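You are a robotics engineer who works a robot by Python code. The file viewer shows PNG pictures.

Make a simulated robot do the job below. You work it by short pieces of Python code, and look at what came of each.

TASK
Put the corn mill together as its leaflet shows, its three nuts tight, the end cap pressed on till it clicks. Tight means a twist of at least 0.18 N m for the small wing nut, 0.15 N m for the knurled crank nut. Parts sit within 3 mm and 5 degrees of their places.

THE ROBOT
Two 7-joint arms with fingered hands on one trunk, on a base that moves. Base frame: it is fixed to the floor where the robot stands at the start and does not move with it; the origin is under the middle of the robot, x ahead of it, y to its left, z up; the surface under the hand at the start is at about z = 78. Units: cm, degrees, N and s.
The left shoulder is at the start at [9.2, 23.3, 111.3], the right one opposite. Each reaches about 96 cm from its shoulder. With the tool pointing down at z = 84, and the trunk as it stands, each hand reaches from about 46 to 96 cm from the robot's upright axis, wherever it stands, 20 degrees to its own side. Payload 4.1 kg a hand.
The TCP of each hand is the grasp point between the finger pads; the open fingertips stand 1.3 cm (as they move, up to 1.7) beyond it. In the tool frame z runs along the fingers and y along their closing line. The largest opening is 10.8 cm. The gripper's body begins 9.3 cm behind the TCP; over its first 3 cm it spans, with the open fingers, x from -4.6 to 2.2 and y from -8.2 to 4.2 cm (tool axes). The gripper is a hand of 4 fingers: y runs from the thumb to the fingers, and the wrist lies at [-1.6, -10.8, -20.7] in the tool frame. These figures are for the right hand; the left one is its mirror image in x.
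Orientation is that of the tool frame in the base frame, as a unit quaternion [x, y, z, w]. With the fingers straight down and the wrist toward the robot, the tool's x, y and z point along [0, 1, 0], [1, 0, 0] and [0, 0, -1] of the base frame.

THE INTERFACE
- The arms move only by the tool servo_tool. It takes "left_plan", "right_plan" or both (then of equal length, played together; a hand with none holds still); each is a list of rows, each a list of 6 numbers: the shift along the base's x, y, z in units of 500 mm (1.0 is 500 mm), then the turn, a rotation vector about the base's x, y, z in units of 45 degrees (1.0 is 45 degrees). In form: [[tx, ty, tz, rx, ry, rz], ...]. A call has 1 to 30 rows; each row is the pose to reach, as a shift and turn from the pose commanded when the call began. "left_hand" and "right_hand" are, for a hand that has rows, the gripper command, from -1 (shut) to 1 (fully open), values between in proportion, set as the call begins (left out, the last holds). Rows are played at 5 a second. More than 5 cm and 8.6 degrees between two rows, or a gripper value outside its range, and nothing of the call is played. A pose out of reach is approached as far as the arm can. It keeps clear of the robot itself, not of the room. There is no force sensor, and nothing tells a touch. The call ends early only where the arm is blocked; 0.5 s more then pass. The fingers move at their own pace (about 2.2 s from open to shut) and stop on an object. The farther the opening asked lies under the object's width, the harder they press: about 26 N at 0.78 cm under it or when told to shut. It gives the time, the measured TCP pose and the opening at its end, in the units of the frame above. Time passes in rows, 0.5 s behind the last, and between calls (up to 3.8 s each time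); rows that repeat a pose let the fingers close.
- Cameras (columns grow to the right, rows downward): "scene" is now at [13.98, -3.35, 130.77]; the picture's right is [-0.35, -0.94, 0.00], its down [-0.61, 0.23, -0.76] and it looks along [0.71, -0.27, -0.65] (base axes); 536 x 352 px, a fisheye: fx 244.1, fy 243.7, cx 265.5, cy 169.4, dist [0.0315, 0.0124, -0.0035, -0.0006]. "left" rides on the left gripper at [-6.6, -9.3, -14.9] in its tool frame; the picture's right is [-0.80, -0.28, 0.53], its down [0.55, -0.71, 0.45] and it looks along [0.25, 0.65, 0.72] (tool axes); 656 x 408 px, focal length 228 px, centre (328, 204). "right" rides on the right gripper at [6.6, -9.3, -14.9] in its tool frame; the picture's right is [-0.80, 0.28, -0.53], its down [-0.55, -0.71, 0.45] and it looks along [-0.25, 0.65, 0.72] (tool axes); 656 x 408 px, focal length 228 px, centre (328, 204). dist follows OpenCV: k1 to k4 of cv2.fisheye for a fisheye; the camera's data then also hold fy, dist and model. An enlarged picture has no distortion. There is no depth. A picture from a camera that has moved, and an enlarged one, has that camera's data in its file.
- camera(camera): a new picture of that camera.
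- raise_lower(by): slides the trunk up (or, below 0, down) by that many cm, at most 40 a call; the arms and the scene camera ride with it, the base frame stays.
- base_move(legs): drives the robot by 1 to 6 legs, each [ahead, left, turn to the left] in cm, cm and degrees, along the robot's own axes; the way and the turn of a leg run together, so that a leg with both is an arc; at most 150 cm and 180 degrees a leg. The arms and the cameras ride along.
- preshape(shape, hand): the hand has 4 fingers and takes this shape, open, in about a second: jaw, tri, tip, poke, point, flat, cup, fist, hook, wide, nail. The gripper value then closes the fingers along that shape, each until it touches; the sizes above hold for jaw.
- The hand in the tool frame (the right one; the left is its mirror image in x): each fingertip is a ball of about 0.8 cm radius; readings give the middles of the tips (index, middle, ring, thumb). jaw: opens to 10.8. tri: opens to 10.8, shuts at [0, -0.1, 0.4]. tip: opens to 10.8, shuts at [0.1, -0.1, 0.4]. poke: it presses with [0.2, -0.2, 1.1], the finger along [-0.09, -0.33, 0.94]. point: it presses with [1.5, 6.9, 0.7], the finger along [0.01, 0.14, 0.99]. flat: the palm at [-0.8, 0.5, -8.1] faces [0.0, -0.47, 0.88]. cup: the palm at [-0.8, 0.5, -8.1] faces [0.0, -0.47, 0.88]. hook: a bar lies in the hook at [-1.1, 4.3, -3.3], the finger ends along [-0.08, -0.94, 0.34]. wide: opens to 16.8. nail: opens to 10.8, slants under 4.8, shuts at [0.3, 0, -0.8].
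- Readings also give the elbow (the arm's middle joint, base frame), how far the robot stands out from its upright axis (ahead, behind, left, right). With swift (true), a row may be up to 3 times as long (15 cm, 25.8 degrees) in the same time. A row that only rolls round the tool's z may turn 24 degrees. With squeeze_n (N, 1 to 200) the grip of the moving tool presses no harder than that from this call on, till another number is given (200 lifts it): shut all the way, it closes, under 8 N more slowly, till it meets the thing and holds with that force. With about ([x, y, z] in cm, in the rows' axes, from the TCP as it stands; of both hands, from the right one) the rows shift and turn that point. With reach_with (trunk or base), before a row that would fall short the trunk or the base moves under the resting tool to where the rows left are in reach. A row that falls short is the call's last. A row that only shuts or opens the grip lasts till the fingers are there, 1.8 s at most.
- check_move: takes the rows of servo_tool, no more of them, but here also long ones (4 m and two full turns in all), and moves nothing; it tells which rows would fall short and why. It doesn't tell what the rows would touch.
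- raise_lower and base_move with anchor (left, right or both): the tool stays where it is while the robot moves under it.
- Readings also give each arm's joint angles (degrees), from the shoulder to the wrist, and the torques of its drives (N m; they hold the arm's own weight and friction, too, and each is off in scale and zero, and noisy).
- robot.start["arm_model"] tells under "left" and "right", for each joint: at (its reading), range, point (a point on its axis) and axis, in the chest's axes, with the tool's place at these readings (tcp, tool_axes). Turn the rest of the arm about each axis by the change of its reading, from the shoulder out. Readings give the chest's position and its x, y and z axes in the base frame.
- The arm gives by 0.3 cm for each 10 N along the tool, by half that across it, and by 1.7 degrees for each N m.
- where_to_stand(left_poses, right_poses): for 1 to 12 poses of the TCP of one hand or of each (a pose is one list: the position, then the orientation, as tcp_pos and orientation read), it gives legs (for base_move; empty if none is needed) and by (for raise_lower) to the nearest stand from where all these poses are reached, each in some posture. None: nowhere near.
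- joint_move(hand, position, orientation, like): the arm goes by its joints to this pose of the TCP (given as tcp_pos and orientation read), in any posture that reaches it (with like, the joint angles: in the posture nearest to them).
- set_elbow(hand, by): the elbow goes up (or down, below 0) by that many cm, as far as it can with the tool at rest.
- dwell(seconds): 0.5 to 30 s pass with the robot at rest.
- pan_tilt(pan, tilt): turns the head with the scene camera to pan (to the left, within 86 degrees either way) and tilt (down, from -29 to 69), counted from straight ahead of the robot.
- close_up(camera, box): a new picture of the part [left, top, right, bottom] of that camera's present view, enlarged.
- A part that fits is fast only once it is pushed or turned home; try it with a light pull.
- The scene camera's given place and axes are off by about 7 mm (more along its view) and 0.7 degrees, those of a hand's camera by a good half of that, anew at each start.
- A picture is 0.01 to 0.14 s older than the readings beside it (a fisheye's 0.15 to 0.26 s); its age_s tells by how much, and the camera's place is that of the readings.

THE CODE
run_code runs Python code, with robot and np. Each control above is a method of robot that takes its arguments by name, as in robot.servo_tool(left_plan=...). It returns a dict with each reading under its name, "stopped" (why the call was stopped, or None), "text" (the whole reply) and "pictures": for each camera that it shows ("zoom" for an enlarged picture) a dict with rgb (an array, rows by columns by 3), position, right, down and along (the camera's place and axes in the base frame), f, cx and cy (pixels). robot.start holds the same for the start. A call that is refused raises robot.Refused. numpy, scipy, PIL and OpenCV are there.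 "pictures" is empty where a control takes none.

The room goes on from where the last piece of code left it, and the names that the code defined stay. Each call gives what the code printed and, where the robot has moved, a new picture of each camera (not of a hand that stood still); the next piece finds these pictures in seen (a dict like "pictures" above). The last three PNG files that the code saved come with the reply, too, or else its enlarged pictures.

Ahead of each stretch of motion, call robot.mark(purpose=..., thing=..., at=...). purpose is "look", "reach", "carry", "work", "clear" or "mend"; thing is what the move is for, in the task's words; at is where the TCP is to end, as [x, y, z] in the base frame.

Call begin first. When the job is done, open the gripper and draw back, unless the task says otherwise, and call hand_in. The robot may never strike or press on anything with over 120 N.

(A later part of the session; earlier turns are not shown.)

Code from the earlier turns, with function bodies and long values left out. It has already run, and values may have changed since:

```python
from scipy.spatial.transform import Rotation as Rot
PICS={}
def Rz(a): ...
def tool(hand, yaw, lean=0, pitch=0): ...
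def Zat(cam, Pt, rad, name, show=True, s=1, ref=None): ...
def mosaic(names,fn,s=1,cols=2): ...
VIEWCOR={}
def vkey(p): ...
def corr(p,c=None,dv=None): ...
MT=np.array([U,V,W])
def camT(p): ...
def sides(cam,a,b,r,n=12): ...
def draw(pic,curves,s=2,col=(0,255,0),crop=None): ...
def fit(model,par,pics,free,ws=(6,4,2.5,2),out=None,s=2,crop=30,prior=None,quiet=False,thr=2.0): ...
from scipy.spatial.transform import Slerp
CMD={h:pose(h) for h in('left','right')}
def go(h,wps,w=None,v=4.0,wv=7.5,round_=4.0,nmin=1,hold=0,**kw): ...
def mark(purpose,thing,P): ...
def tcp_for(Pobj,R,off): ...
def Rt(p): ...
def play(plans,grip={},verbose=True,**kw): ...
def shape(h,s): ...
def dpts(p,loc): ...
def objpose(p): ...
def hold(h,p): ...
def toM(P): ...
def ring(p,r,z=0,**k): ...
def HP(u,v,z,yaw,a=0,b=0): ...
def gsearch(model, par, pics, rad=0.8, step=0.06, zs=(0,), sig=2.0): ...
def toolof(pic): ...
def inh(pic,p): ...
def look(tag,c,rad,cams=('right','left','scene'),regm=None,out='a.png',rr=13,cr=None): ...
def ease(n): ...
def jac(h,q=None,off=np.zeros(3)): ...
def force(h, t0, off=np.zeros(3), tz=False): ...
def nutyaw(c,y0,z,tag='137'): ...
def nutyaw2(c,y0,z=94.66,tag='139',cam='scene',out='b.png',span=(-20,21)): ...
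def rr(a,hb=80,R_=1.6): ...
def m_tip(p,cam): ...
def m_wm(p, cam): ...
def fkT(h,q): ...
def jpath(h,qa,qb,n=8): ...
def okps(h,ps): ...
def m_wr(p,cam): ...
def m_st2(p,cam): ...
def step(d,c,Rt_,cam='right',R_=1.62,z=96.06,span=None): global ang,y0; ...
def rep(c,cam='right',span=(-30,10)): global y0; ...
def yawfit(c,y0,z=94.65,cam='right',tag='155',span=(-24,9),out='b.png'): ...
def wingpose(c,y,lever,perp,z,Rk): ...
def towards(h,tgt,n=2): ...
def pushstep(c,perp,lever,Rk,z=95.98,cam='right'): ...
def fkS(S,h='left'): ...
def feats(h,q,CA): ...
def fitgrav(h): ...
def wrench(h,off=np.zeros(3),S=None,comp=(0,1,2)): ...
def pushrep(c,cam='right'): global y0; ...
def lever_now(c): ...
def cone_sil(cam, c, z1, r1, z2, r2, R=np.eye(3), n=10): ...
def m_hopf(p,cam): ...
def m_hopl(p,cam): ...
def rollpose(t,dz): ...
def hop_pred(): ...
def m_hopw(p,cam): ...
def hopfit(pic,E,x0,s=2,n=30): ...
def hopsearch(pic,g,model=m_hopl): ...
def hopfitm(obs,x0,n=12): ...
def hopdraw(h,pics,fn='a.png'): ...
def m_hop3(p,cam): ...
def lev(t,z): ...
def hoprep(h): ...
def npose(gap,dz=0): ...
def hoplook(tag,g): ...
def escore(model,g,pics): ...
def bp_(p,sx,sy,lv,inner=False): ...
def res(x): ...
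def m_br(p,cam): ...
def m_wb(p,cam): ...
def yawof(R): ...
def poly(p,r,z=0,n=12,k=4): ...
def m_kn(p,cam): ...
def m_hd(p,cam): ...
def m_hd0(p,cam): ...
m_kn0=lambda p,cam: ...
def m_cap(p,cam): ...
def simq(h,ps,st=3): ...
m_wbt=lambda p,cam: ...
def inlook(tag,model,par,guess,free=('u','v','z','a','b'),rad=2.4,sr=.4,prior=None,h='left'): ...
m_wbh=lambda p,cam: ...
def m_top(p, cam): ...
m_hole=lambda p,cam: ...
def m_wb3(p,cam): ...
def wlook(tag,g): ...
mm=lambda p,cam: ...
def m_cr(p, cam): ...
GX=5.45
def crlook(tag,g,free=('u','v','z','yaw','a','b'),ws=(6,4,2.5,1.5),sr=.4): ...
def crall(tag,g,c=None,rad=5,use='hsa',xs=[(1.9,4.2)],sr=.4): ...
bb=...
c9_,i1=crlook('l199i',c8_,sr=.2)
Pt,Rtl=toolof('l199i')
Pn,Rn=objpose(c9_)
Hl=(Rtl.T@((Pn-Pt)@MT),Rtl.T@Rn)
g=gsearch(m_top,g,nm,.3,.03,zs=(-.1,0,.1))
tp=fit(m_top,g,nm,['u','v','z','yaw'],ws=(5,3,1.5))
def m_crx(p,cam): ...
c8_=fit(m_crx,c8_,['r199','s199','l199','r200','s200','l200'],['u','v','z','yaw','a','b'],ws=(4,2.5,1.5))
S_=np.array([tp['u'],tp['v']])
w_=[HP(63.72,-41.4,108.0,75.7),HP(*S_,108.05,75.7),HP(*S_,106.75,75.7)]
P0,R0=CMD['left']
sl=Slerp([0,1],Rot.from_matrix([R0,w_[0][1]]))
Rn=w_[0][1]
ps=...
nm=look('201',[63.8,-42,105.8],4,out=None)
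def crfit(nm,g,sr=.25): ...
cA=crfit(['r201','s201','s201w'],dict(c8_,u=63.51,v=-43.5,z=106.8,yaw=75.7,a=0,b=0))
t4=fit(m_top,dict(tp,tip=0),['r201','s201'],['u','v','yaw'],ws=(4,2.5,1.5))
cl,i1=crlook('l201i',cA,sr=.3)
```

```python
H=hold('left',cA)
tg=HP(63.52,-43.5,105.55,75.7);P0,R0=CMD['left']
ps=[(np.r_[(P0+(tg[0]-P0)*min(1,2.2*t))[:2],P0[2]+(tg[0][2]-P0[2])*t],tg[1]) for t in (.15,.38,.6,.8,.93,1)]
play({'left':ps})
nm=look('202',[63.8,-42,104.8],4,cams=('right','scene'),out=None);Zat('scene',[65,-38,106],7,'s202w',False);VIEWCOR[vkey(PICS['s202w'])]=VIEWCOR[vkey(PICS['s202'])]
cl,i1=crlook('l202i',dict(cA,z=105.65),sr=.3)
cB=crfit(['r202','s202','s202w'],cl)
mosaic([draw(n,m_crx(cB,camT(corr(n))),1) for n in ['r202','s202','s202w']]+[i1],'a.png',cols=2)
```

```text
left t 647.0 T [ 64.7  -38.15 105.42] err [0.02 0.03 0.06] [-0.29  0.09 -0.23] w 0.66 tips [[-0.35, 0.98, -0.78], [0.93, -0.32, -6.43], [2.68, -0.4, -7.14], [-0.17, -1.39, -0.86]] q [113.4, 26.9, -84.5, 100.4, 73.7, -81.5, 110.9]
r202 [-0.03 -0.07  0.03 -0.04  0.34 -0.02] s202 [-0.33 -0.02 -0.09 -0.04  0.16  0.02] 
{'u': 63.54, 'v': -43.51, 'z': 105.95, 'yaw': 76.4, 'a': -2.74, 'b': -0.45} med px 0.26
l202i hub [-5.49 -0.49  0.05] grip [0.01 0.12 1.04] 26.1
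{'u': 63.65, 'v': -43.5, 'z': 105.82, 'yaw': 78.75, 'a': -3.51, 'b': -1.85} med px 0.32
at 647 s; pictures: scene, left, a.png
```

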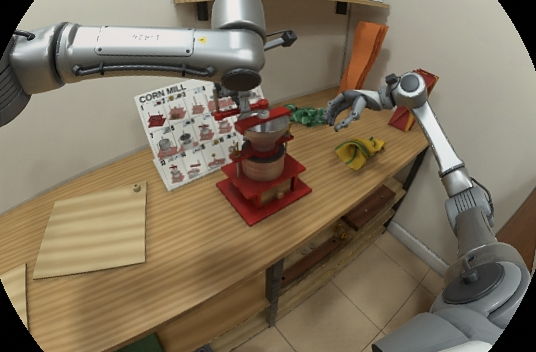

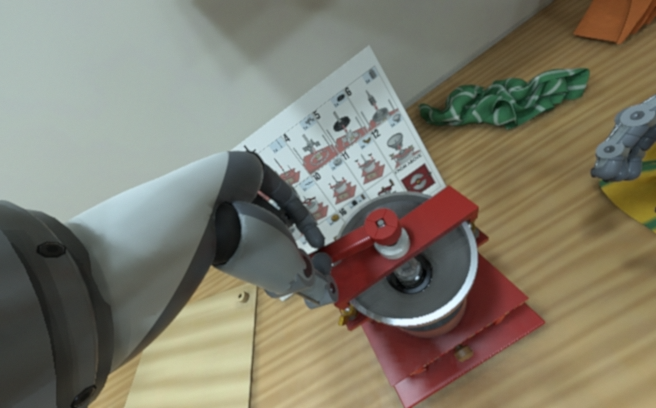

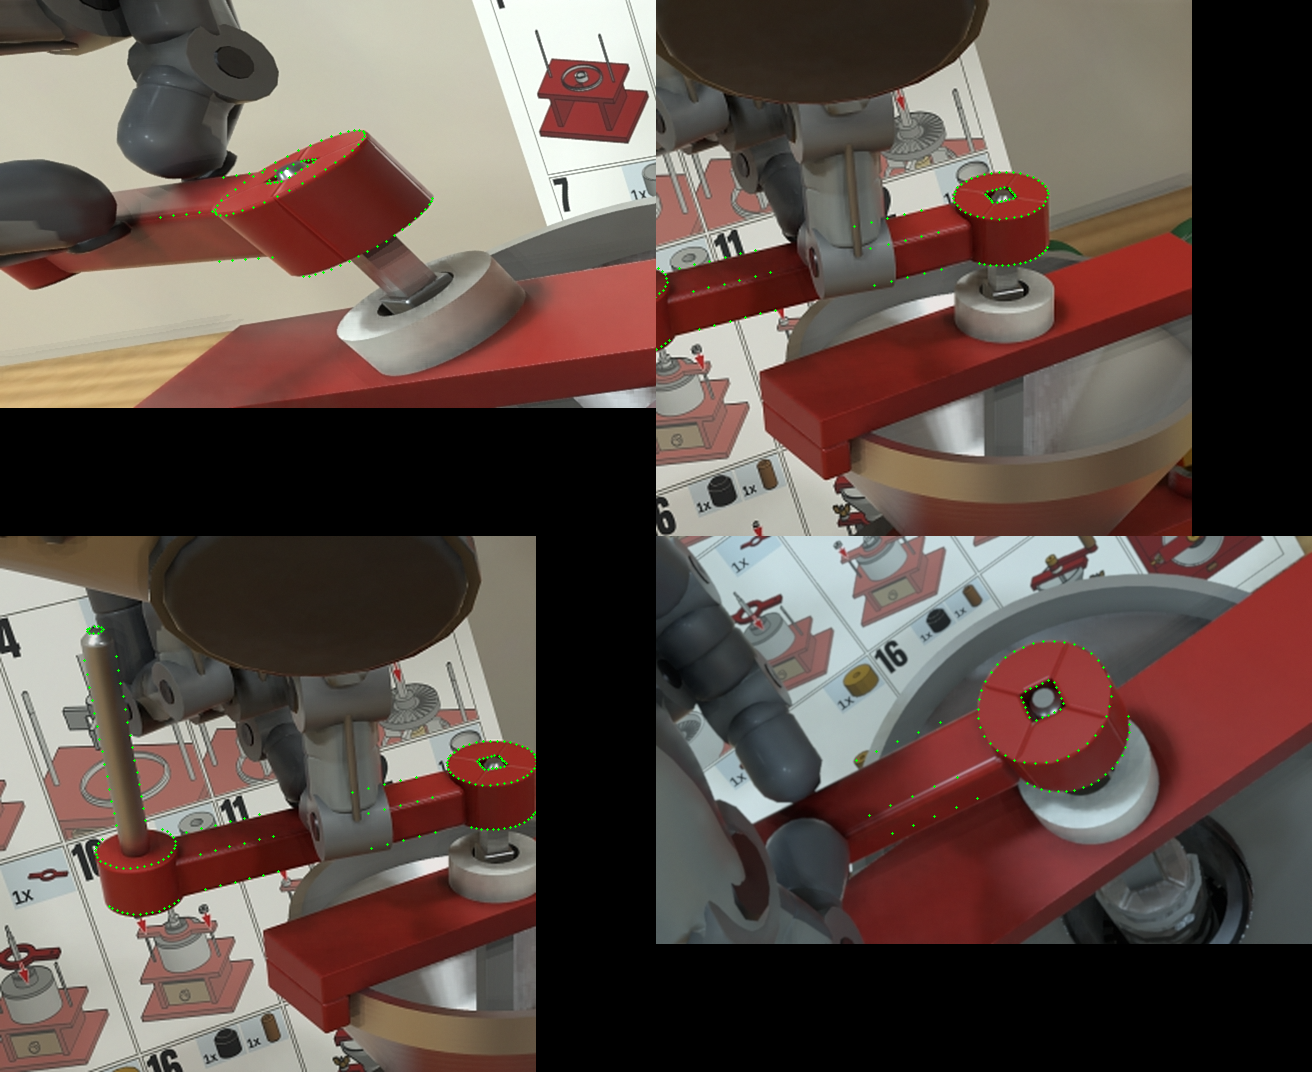

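```python
nm=look('203',[63.55,-43.5,105.0],2.0,out=None)
Zat('left',[64.5,-39.5,105.3],6,'l203w',False);VIEWCOR[vkey(PICS['l203w'])]=VIEWCOR[vkey(PICS['l203'])]
cB['ref']=dict(cB)
cC=fit(m_crx,cB,['r203','s203','l203','s202w','r202','l203w'],['u','v','z','yaw','a','b'],ws=(10,6,4,2.5,1.5))
R_=Rt(cC);print('pitch',np.degrees(np.arcsin(R_[2,0])),'roll',np.degrees(np.arcsin(R_[2,1])),'hole bottom',dpts(cC,[[0,0,-1.4]]))
t5=fit(m_top,dict(t4,tip=0,l2=.8),['r203','s203'],['u','v','yaw'],ws=(5,2.5,1.5))
m_t2=lambda p,cam:[ring(p,.19,0,n=16)]
t6=gsearch(m_t2,dict(u=63.52,v=-43.5,z=105.93),['l203'],.2,.02);t6=fit(m_t2,t6,['l203'],['u','v'],ws=(4,2.5,1.5))
cT=fit(m_cr,dict(cC,use='s'),['l203'],['u','v'],ws=(6,4,2))
print(wrench('left')[0])
mosaic([draw(n,m_crx(cC,camT(corr(n)))+m_top(t5,camT(corr(n)))+m_t2(t6,0),1) for n in nm+['l203w']],'a.png',cols=2)
```

```text
r203 [-0.03 -0.08  0.03 -0.04  0.34 -0.02] l203 [ 0.    0.09  0.03 -0.02 -0.27 -0.46] s203 [-0.34 -0.02 -0.09 -0.04  0.17  0.02] 
{'u': 63.61, 'v': -43.43, 'z': 105.82, 'yaw': 79.87, 'a': -2.91, 'b': -1.35} med px 0.43
pitch -2.621889160596546 roll -1.8424061378244425 hole bottom [[ 63.65 -43.5  104.42]]
{'u': 63.52, 'v': -43.47, 'yaw': -13.58} med px 0.18
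{'u': 63.58, 'v': -43.45} med px 0.64
{'u': 63.61, 'v': -43.42} med px 0.54
[0.17 0.04 0.59]
at 647 s; pictures: a.png
```

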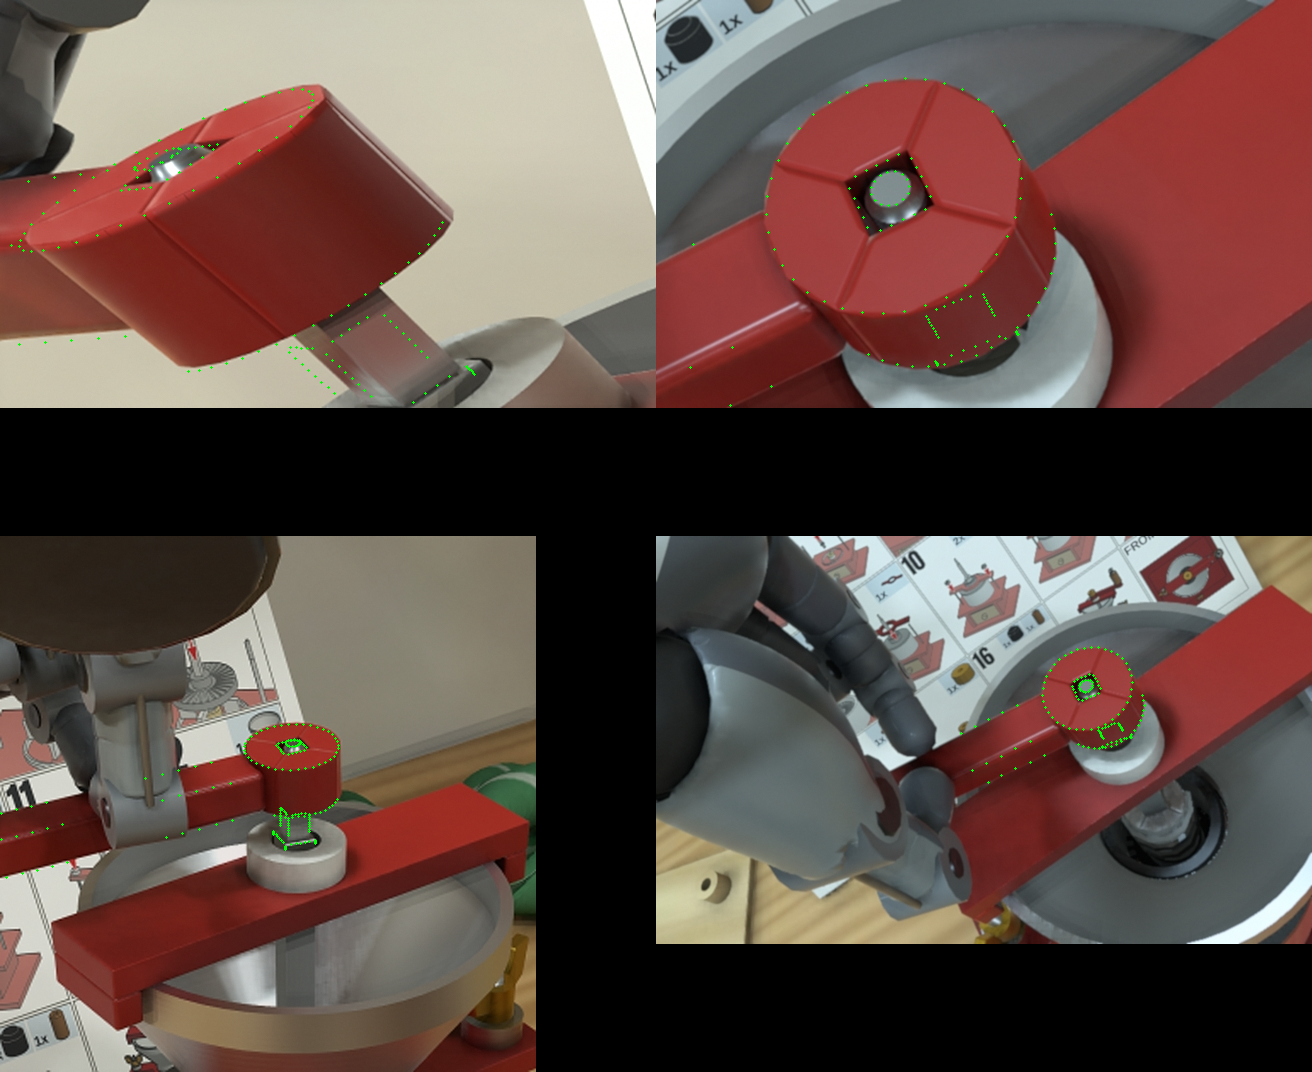

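```python
P0,R0=CMD['left']
play({'left':[(P0+[0.04,0,.2],R0),(P0+[0.08,0,.42],R0),(P0+[0.08,0,.42],R0)]})
def crstate(tag,g):
    nm=look(tag,[63.8,-42.3,g['z']-.9],3.6,cams=('right','scene'),out=None);Zat('scene',[65,-38,g['z']+1],7,'s'+tag+'w',False);VIEWCOR[vkey(PICS['s'+tag+'w'])]=VIEWCOR[vkey(PICS['s'+tag])]
    nm=nm+['s'+tag+'w'];p=crfit(nm,g);R_=Rt(p);print('pitch %.1f roll %.1f'%(np.degrees(np.arcsin(R_[2,0])),np.degrees(np.arcsin(R_[2,1]))),'hole bottom',dpts(p,[[0,0,-1.4]]),'score',round(escore(m_crx,p,nm),1))
    cl,i1=crlook('l'+tag+'i',p,sr=.3)
    mosaic([draw(n,m_crx(p,camT(corr(n))),1) for n in nm]+[i1],'a.png',cols=2);return p,cl
cD,cl=crstate('204',dict(cB,z=105.95,a=-1,b=-.5,yaw=76.5))
```

```text
left t 648.1 T [ 64.79 -38.19 105.69] err [ 0.02 -0.02 -0.09] [-0.36 -0.01 -0.23] w 0.66 tips [[-0.35, 0.98, -0.78], [0.93, -0.32, -6.43], [2.68, -0.4, -7.14], [-0.17, -1.39, -0.86]] q [113.6, 27.0, -84.2, 100.2, 74.0, -81.7, 110.5]
r204 [-0.03 -0.09  0.04 -0.07  0.32 -0.02] s204 [-0.32 -0.02 -0.07 -0.04  0.15  0.02] 
{'u': 63.66, 'v': -43.47, 'z': 105.95, 'yaw': 79.01, 'a': -0.4, 'b': -2.05} med px 0.32
pitch 0.0 roll -2.1 hole bottom [[ 63.71 -43.48 104.55]] score 23.9
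{'u': 63.58, 'v': -43.55, 'z': 105.97, 'yaw': 78.98, 'a': -0.45, 'b': -1.36} med px 0.26
l204i hub [-5.47 -0.51  0.36] grip [ 0.09 -0.13  1.1 ] 29.2
at 648 s; pictures: scene, left, a.png
```

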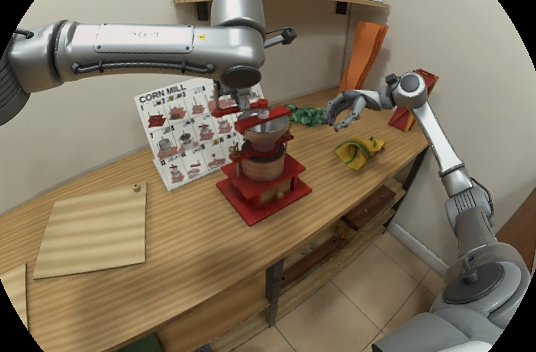

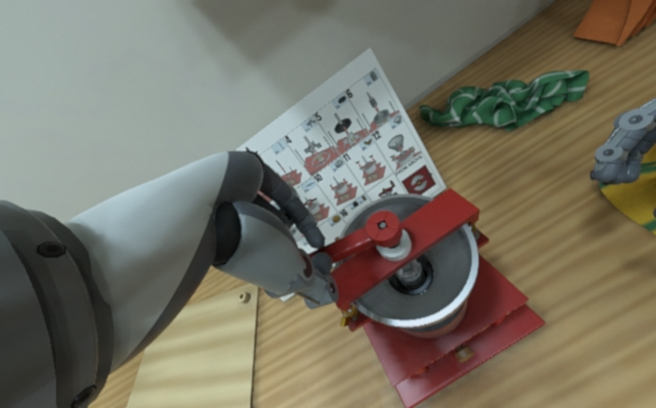

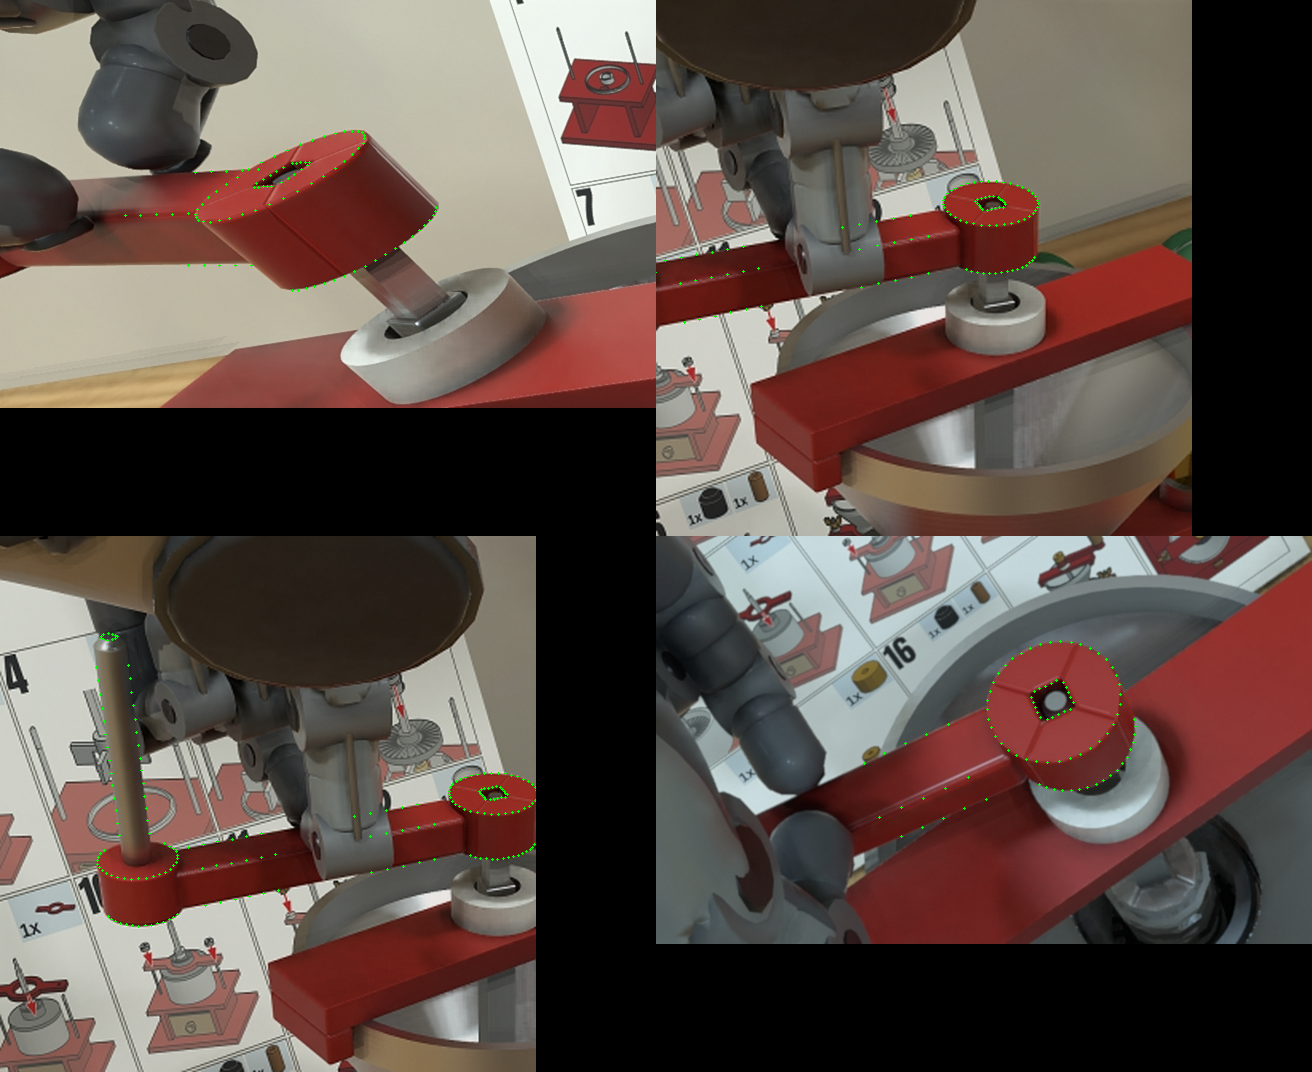

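```python
H=hold('left',cD)
seq=[(63.58,-43.49,106.0,77.6),(63.50,-43.50,106.0,76.2),(63.48,-43.50,105.85,76.2),(63.50,-43.44,105.72,76.2),(63.54,-43.50,105.62,76.2),(63.50,-43.54,105.55,76.2),(63.50,-43.49,105.5,76.2)]
play({'left':[HP(*s) for s in seq]})
cE,cl=crstate('205',dict(cD,u=63.52,v=-43.49,z=105.65,a=-1,b=0,yaw=76.2))
```

```text
left t 650.0 T [ 64.84 -38.29 105.31] err [-0.02 -0.03 -0.01] [0.08 0.04 0.13] w 0.72 tips [[-0.35, 0.98, -0.78], [0.93, -0.32, -6.43], [2.68, -0.4, -7.14], [-0.17, -1.39, -0.86]] q [112.7, 27.1, -83.5, 98.9, 75.4, -80.4, 106.7]
r205 [-0.01 -0.08  0.04 -0.06  0.31 -0.03] s205 [-0.27 -0.01 -0.07 -0.03  0.12  0.02] 
{'u': 63.62, 'v': -43.6, 'z': 105.55, 'yaw': 76.38, 'a': -0.18, 'b': 0.42} med px 0.33
pitch -0.3 roll 0.4 hole bottom [[ 63.61 -43.6  104.15]] score 23.9
{'u': 63.49, 'v': -43.54, 'z': 105.56, 'yaw': 76.82, 'a': 0.32, 'b': 1.51} med px 0.3
l205i hub [-5.47 -0.48  0.33] grip [ 0.09 -0.14  1.11] 28.6
at 650 s; pictures: scene, left, a.png
```

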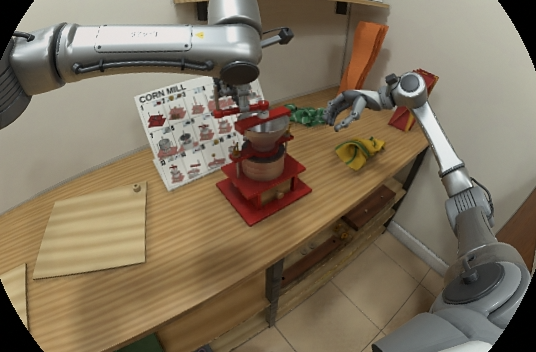

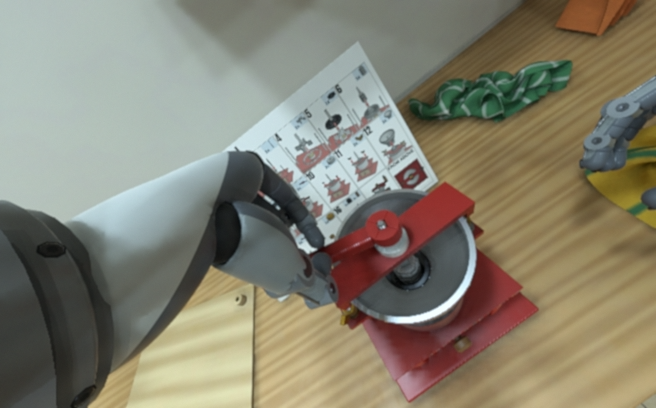

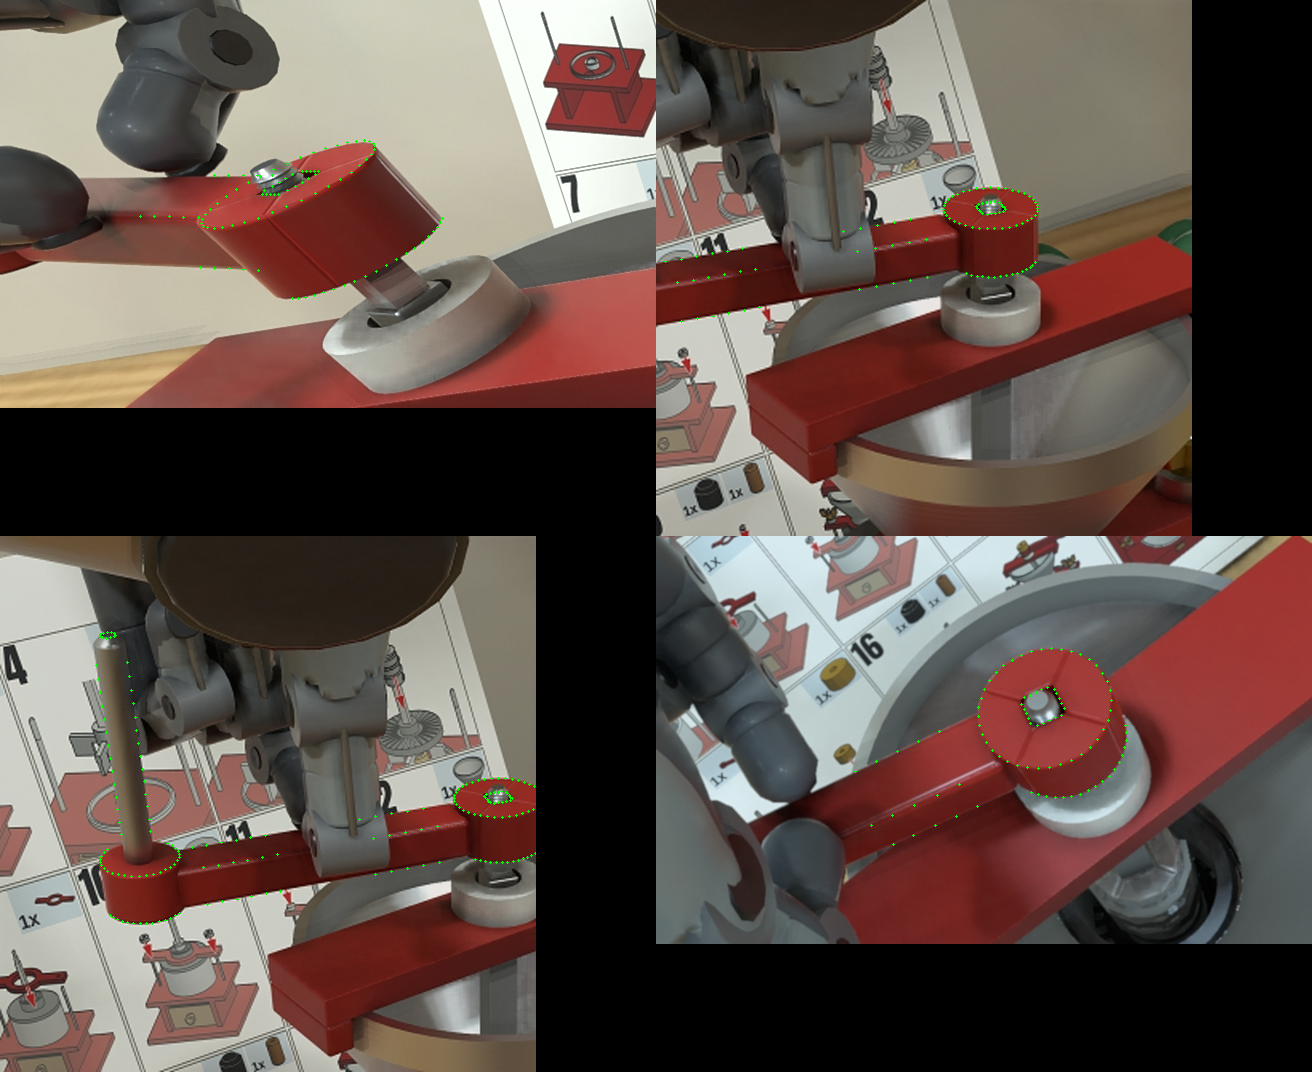

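```python
play({'left':[HP(63.49,-43.47,z,76.2) for z in (105.35,105.15,104.95,104.75,104.6,104.52)]})
cF,cl=crstate('206',dict(cE,u=63.55,v=-43.53,z=104.65,a=0,b=0,yaw=76.2))
```

```text
left t 651.7 T [ 64.95 -38.1  104.29] err [ 0.11  0.14 -0.05] [ 0.16 -0.03  0.13] w 0.69 tips [[-0.35, 0.98, -0.78], [0.93, -0.32, -6.43], [2.68, -0.4, -7.14], [-0.17, -1.39, -0.86]] q [111.9, 27.0, -83.9, 99.7, 74.4, -80.2, 107.5]
r206 [-0.02 -0.09  0.04 -0.08  0.31 -0.03] s206 [-0.33 -0.01 -0.06 -0.03  0.16  0.03] 
{'u': 63.58, 'v': -43.47, 'z': 104.6, 'yaw': 76.47, 'a': -0.38, 'b': 0.95} med px 0.42
pitch -0.6 roll 0.8 hole bottom [[ 63.56 -43.48 103.2 ]] score 23.7
{'u': 63.61, 'v': -43.4, 'z': 104.49, 'yaw': 76.64, 'a': -0.42, 'b': 1.58} med px 0.24
l206i hub [-5.46 -0.44  0.37] grip [ 0.09 -0.09  1.23] 27.2
at 652 s; pictures: scene, left, a.png
```

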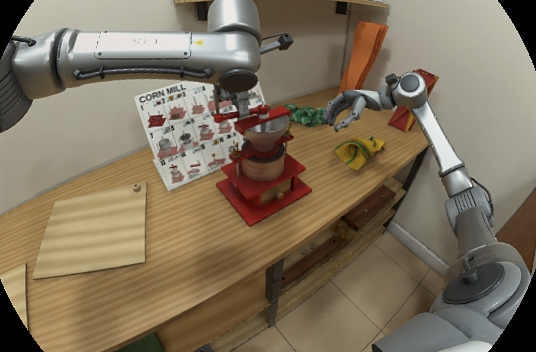

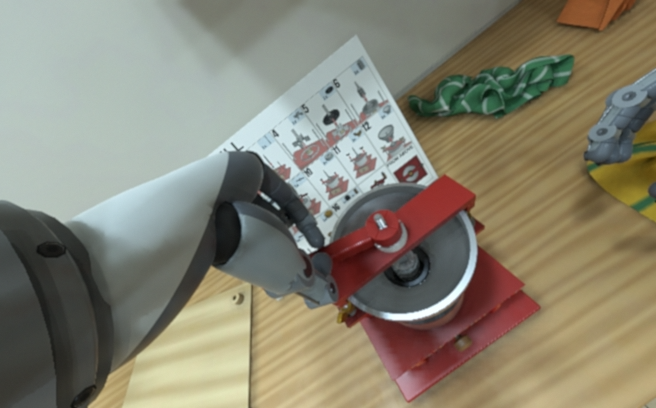

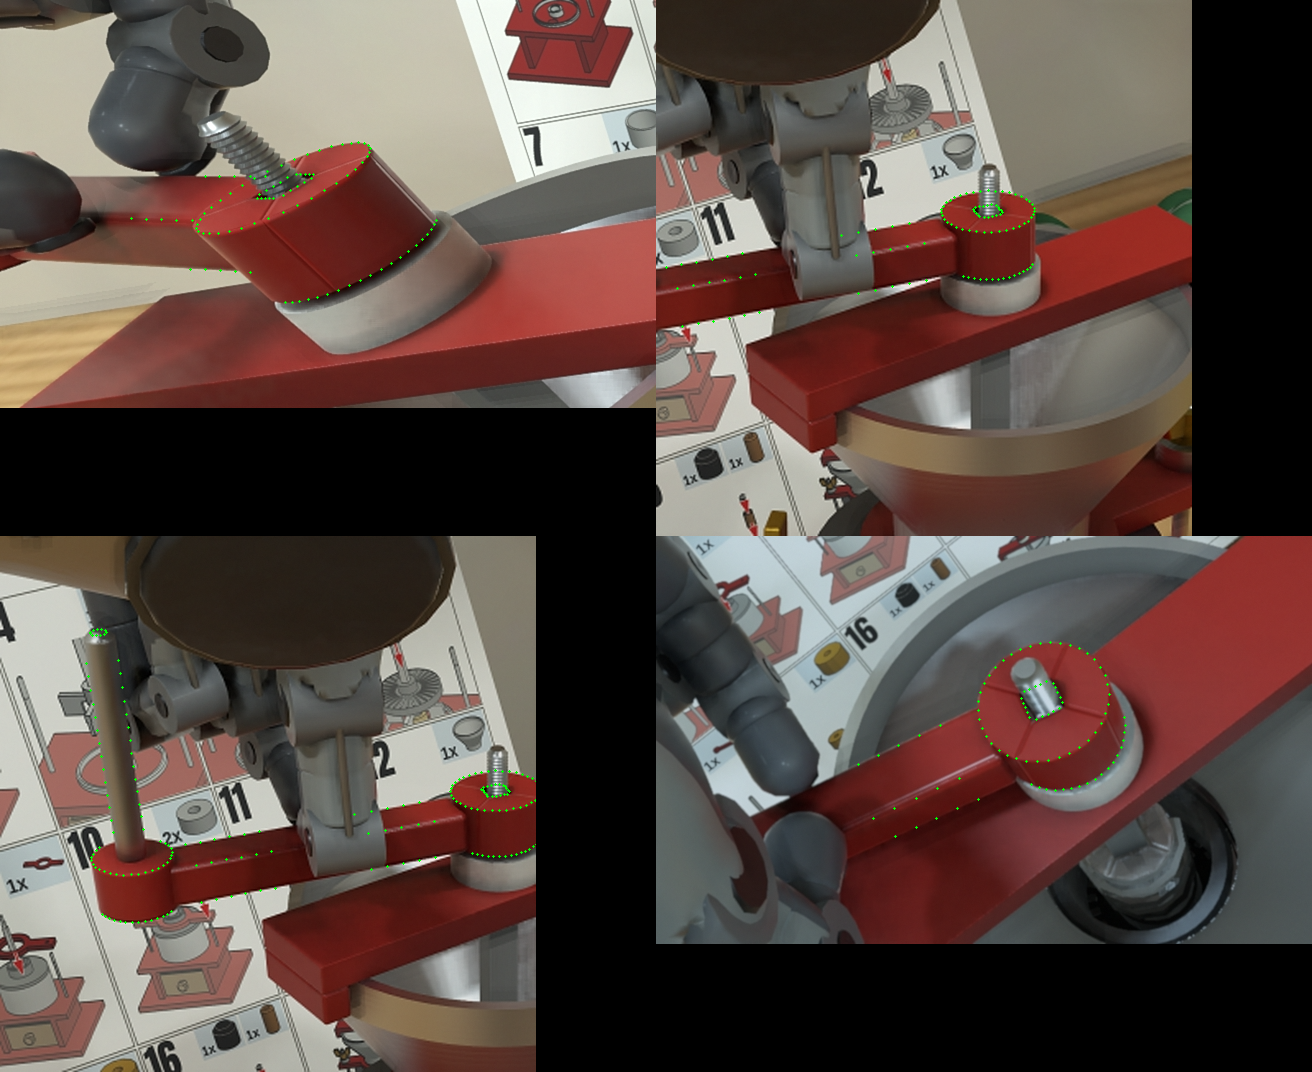

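```python
P0,R0=CMD['left'];pin=dpts(cF,[[10.5,0,6.1]])[0];print(pin)
Rp=tool('left',-14,0,0);Pp=tcp_for(pin+[0,0,2.3],Rp,[0,0.15,0])
mark('clear','crank',P0+[0,0,8])
play({'left':[CMD['left']]*2},{'left':2.6},verbose=False)
mark('reach','crank',pin)
go('left',[(P0+[0,0,8.6],R0),(Pp,Rp)],v=2.2,round_=1.2)
shape('left','tri')
nm=look('207',[64.5,-39,105.5],8,out=None)
g=dict(cF,use='hsabp',xs=[(1.9,9.1)],a=-1.5);g['ref']=dict(g)
cG=fit(m_cr,g,['r207','s207','l207'],['u','v','z','yaw','a','b'],ws=(8,5,2.5,1.5));R_=Rt(cG);print('pitch %.1f roll %.1f'%(np.degrees(np.arcsin(R_[2,0])),np.degrees(np.arcsin(R_[2,1]))),dpts(cG,[[10.5,0,6.1]]))
bb=fit(m_br,dict(bb,hole=0,f=.55),['r207','s207'],['u','v','z','yaw','a','b'],ws=(5,3,2),prior={'b':(0,1),'a':(0,3)})
mosaic([draw(n,m_cr(cG,camT(corr(n)))+m_br(bb,camT(corr(n))),1) for n in nm],'a.png',cols=2)
```

```text
[ 66.14 -33.23 110.59]
left t 655.4 T [ 65.98 -33.21 112.82] err [-0.01 -0.02 -0.07] [-0.1   0.24  0.01] w 2.54 tips [[-0.19, 2.08, -0.72], [0.91, -0.41, -5.1], [2.64, -0.82, -5.98], [-0.03, -2.07, -0.9]] q [117.9, 33.4, -80.5, 98.5, 83.2, -84.9, 92.1]
left t 656.3 T [ 66.03 -33.21 112.89] err [ 0.03 -0.02  0.  ] [-0.02  0.32  0.01] w 10.44 tips [[-0.9, 6.04, 0.4], [1.04, 5.84, 0.32], [2.64, -0.82, -5.98], [0.71, -5.98, 0.16]] q [117.9, 33.5, -80.5, 98.4, 83.2, -84.9, 92.0]
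r207 [-0.02 -0.07  0.05 -0.02  0.31 -0.03] l207 [-0.15  0.04  0.01  0.02 -0.04 -0.07] s207 [-0.32 -0.02 -0.01 -0.04  0.15  0.02] 
{'u': 63.74, 'v': -43.33, 'z': 104.45, 'yaw': 77.15, 'a': -1.94, 'b': 1.74} med px 0.46
pitch -2.3 roll 1.3 [[ 66.25 -32.89 110.13]]
{'u': 63.61, 'v': -43.37, 'z': 102.14, 'yaw': 91.83, 'a': -0.01, 'b': 0.11} med px 0.19
at 656 s; pictures: scene, left, a.png
```

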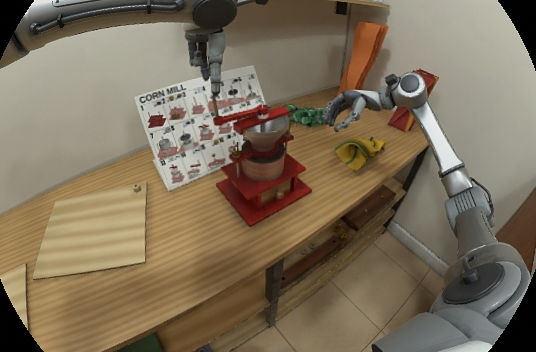

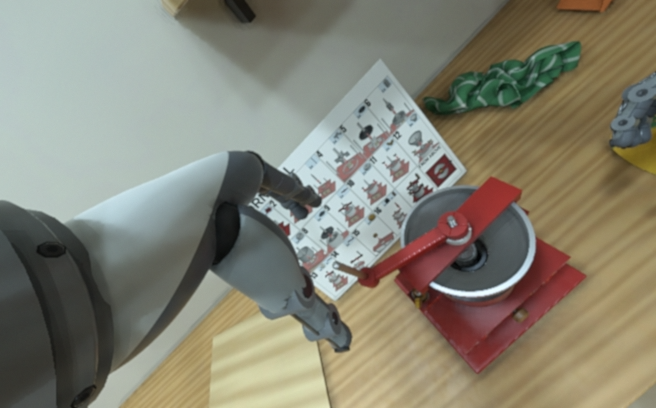

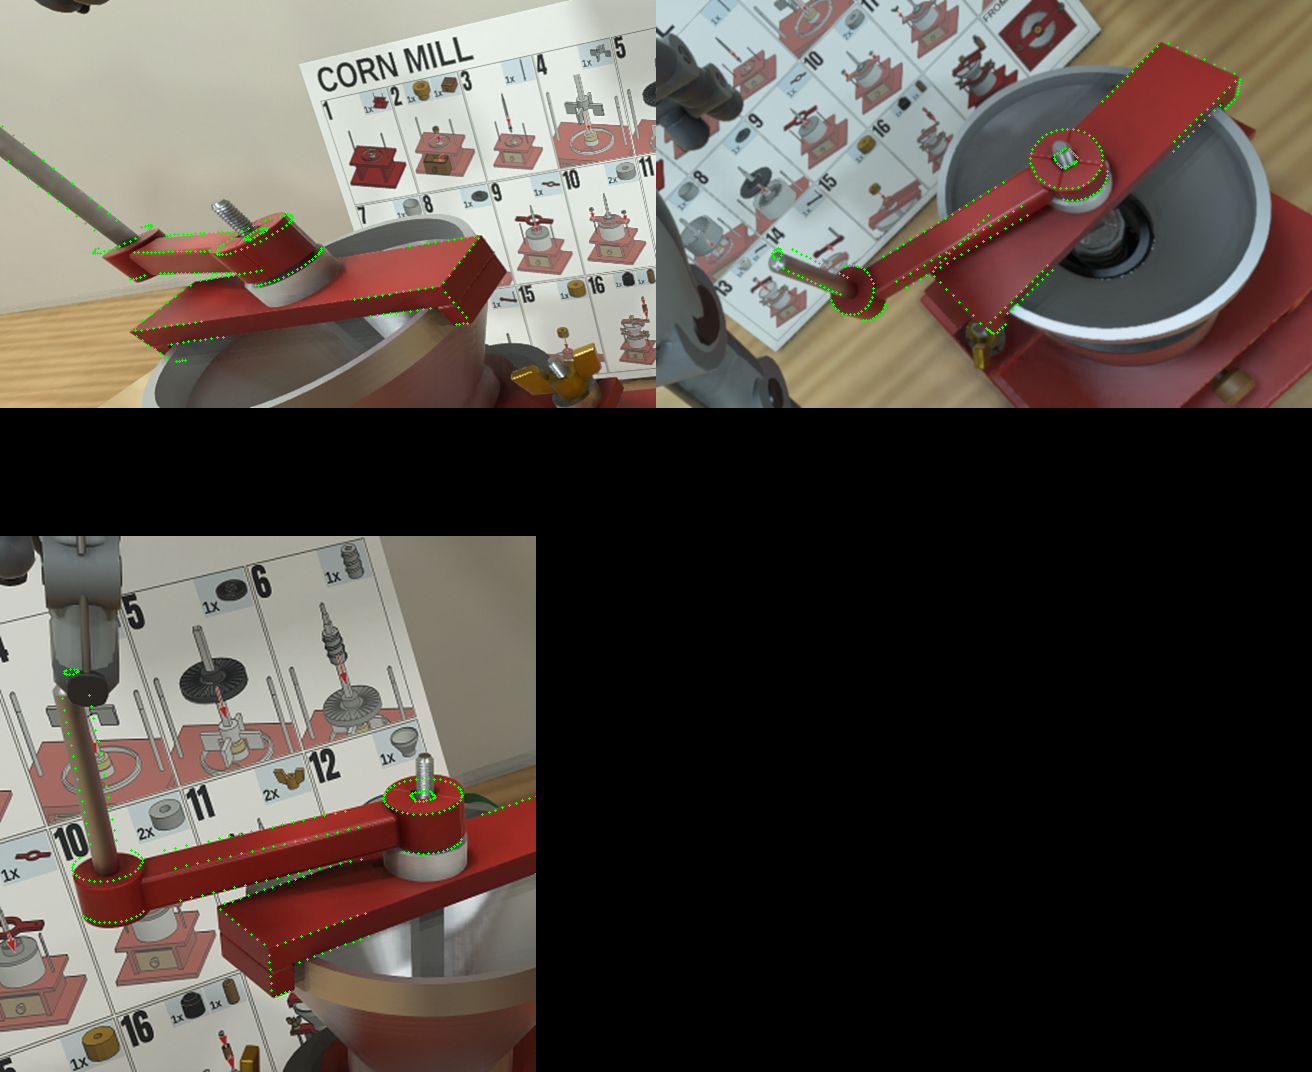

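```python
def crall(nm,g,tilts=(-2,-3,-4,-5)):
    best=[]
    for t in tilts:
        y=np.radians(g['yaw']);e=Rot.from_rotvec(np.radians(t)*np.array([np.sin(y),-np.cos(y),0])).as_euler('xyz',degrees=True)
        p=dict(g,a=e[0],b=e[1]);p['ref']=dict(p);p=fit(m_cr,p,nm,['u','v','z','yaw','a','b'],ws=(6,4,2.5,1.5),quiet=True);best.append((escore(m_cr,p,nm),p))
    s,p=max(best,key=lambda t:t[0]);R_=Rt(p)
    print({k:round(p[k],2) for k in ('u','v','z','yaw')},'pitch %.1f roll %.1f score %.1f'%(np.degrees(np.arcsin(R_[2,0])),np.degrees(np.arcsin(R_[2,1])),s),'pin top',dpts(p,[[10.5,0,6.1]])[0]);return p
cG=crall(nm,dict(cG,u=63.68,v=-43.35,z=104.55,yaw=76.5))
mosaic([draw(n,m_cr(cG,camT(corr(n))),1) for n in nm],'a.png',cols=2)
pt=dpts(cG,[[10.5,0,6.1]])[0];C0=np.array([63.5,-43.48]);rr=np.linalg.norm(pt[:2]-C0);th0=np.degrees(np.arctan2(*(pt[:2]-C0)[::-1]));print(rr,th0)
def pinpose(th,yaw,z,r=rr): R=tool('left',yaw);return tcp_for([C0[0]+r*np.cos(np.radians(th)),C0[1]+r*np.sin(np.radians(th)),z],R,[0.03,0.05,0.35]),R
for ye in (-60,-90,-110):
    ps=[pinpose(th0+(-87.5-th0)*t,-14+(ye+14)*t,pt[2]-1.1) for t in ease(24)]
    print(ye,okps('left',ps))
simq('left',ps,4)
```

```text
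{'u': 63.66, 'v': -43.26, 'z': 104.61, 'yaw': 76.14} pitch -4.5 roll -0.4 score 26.2 pin top [ 66.23 -32.63 109.88]
11.190474537524961 75.87484798120839
-60 (True, 'every row is in reach')
-90 (False, 'left hand would fall short: row 20, 21, 22 (row 20: the arm is stretched; short by 1.4 cm and 3.0 degrees; another posture of the arm reaches the last pose; with reach_wi')
-110 (False, 'left hand would fall short: row 16, 17, 18, 19, 20, 21, 22, 23, 24 (row 16: the arm is stretched; short by 0.7 cm and 2.0 degrees; no clear posture reaches the last pose ')
[ 66.7 -32.8 109.1] [114.  34. -83. 101.  79. -82.  93.] 0.0
[ 71.3 -35.5 109.1] [111.  32. -81.  90.  79. -71.  69.] 0.0
[ 74.2 -40.4 109.1] [108.  25. -77.  73.  86. -64.  42.] 0.0
[ 74.4 -46.  109.1] [108.  12. -69.  50.  95. -65.  11.] 0.0
[ 71.7 -51.  109.1] [112.  -4. -49.  21.  91. -71. -20.] 0.85
[ 67.  -54.  109.1] [112.  -7. -40.  21.  91. -75. -34.] 1.93
[ 64.  -54.6 109.1] [113.  -8. -36.  21.  91. -79. -41.] 1.98
at 656 s; pictures: scene, a.png
```

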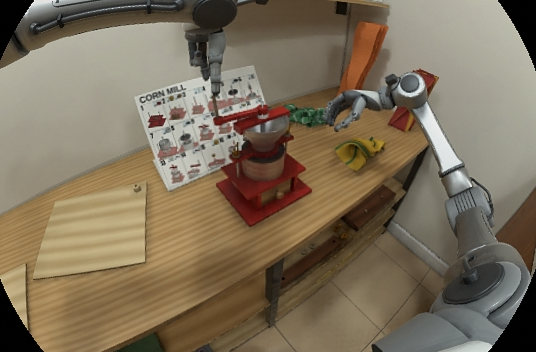

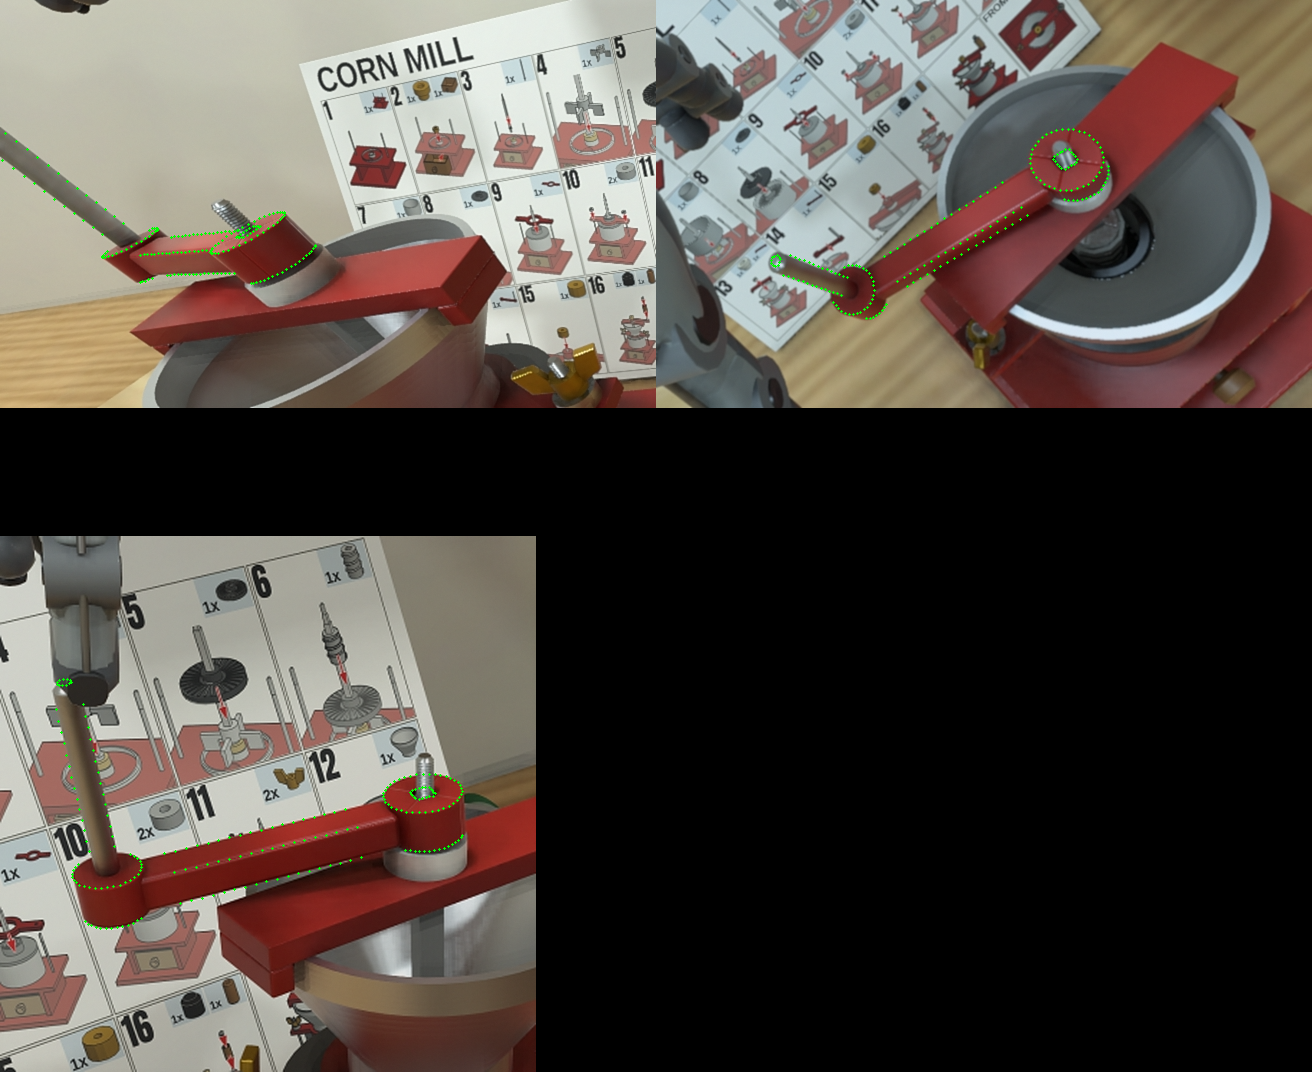

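```python
tg=pinpose(th0,-14,pt[2]-1.2,11.08);P0,R0=CMD['left']
zs=[0.03,.08,.15,.24,.35,.48,.62,.76,.88,.96,1,1]
ps=[(np.r_[(P0+(tg[0]-P0)*min(1,(i+1)/5))[:2],P0[2]+(tg[0][2]-P0[2])*t],tg[1]) for i,t in enumerate(zs)]
play({'left':ps},{'left':1.5},squeeze_n=4)
Zat('left',pt-[0,0,1],2.5,'l208',False)
m_pin=lambda p,cam:[ring(p,.2,0,n=14)]+sides(cam,*dpts(p,[[0,0,-.3],[0,0,-2]]),.39,8)
g=dict(u=pt[0],v=pt[1],z=pt[2],a=cG['a'],b=cG['b']);g=gsearch(m_pin,g,['l208'],.4,.04);g=fit(m_pin,g,['l208'],['u','v'],ws=(4,2.5,1.5));print(inh('l208',dpts(g,[[0,0,-1.2]])[0]))
draw('l208',m_pin(g,camT(corr('l208'))),1).save('a.png')
```

```text
left t 658.9 T [ 66.11 -32.77 109.04] err [-0.04 -0.02  0.01] [-0.02  0.32  0.01] w 1.65 tips [[-0.86, 1.48, 0.34], [0.93, 1.61, 0.44], [2.74, -0.68, -5.99], [-0.03, -1.6, 0.36]] q [114.8, 33.7, -82.1, 102.0, 79.6, -83.4, 95.3]
{'u': 66.2, 'v': -32.7} med px 0.44
[-0.04  0.02  0.31]
at 659 s; pictures: scene, left, a.png
```

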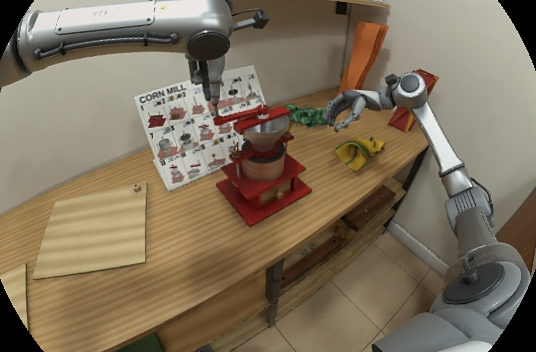

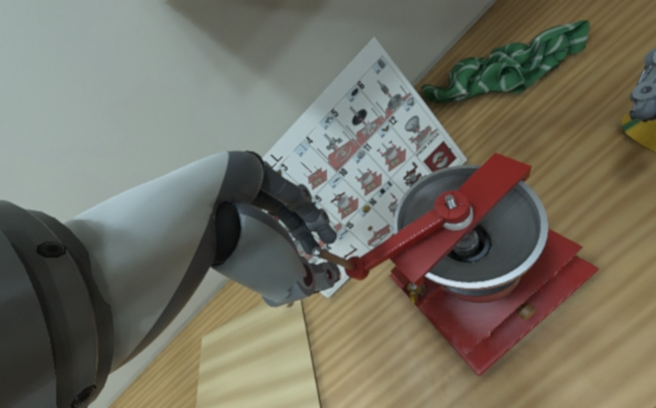

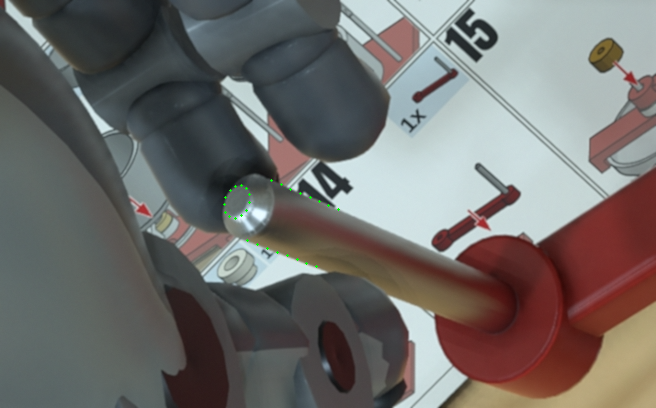

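```python
zc=pt[2]-1.2
def arcp(th): t=(th0-th)/(th0+87.5);return pinpose(th,-14-26*t,zc,11.08-0.05*min(1,4*t))
mark('work','crank',arcp(-87.5)[0])
play({'left':[CMD['left']]*4},{'left':0.55},squeeze_n=4,verbose=False)
play({'left':[arcp(th0-20*t) for t in ease(6)]})
print(wrench('left')[0])
nm=look('209',[66,-40,104.5],9,cams=('right','scene'),out=None)
g=dict(cG,yaw=57,u=63.7,v=-43.3);cH=crall(nm,g,(-3.5,-4.5))
bb=fit(m_br,bb,nm,['u','v','z','yaw','a','b'],ws=(5,3,2),prior={'b':(0,1),'a':(0,3)})
mosaic([draw(n,m_cr(cH,camT(corr(n)))+m_br(bb,camT(corr(n))),1) for n in nm],'a.png',cols=2)
```

```text
left t 661.9 T [ 69.68 -34.42 108.92] err [ 0.04 -0.07 -0.11] [ 0.17 -0.16  0.12] w 0.57 tips [[-0.84, 1.13, 0.37], [0.86, 1.12, 0.36], [2.71, -0.81, -5.97], [-0.03, -1.2, 0.37]] q [113.8, 31.7, -83.1, 94.6, 78.7, -79.5, 87.4]
[-0.32 -0.5  -0.01]
r209 [ 0.01 -0.1   0.07  0.    0.04 -0.  ] s209 [-0.37 -0.03 -0.04 -0.05  0.2   0.01] 
{'u': 63.77, 'v': -43.18, 'z': 104.6, 'yaw': 57.1} pitch -4.9 roll 2.5 score 25.9 pin top [ 69.93 -34.08 109.78]
{'u': 63.63, 'v': -43.36, 'z': 102.11, 'yaw': 91.92, 'a': -0.03, 'b': 0.13} med px 0.25
at 662 s; pictures: scene, left, a.png
```

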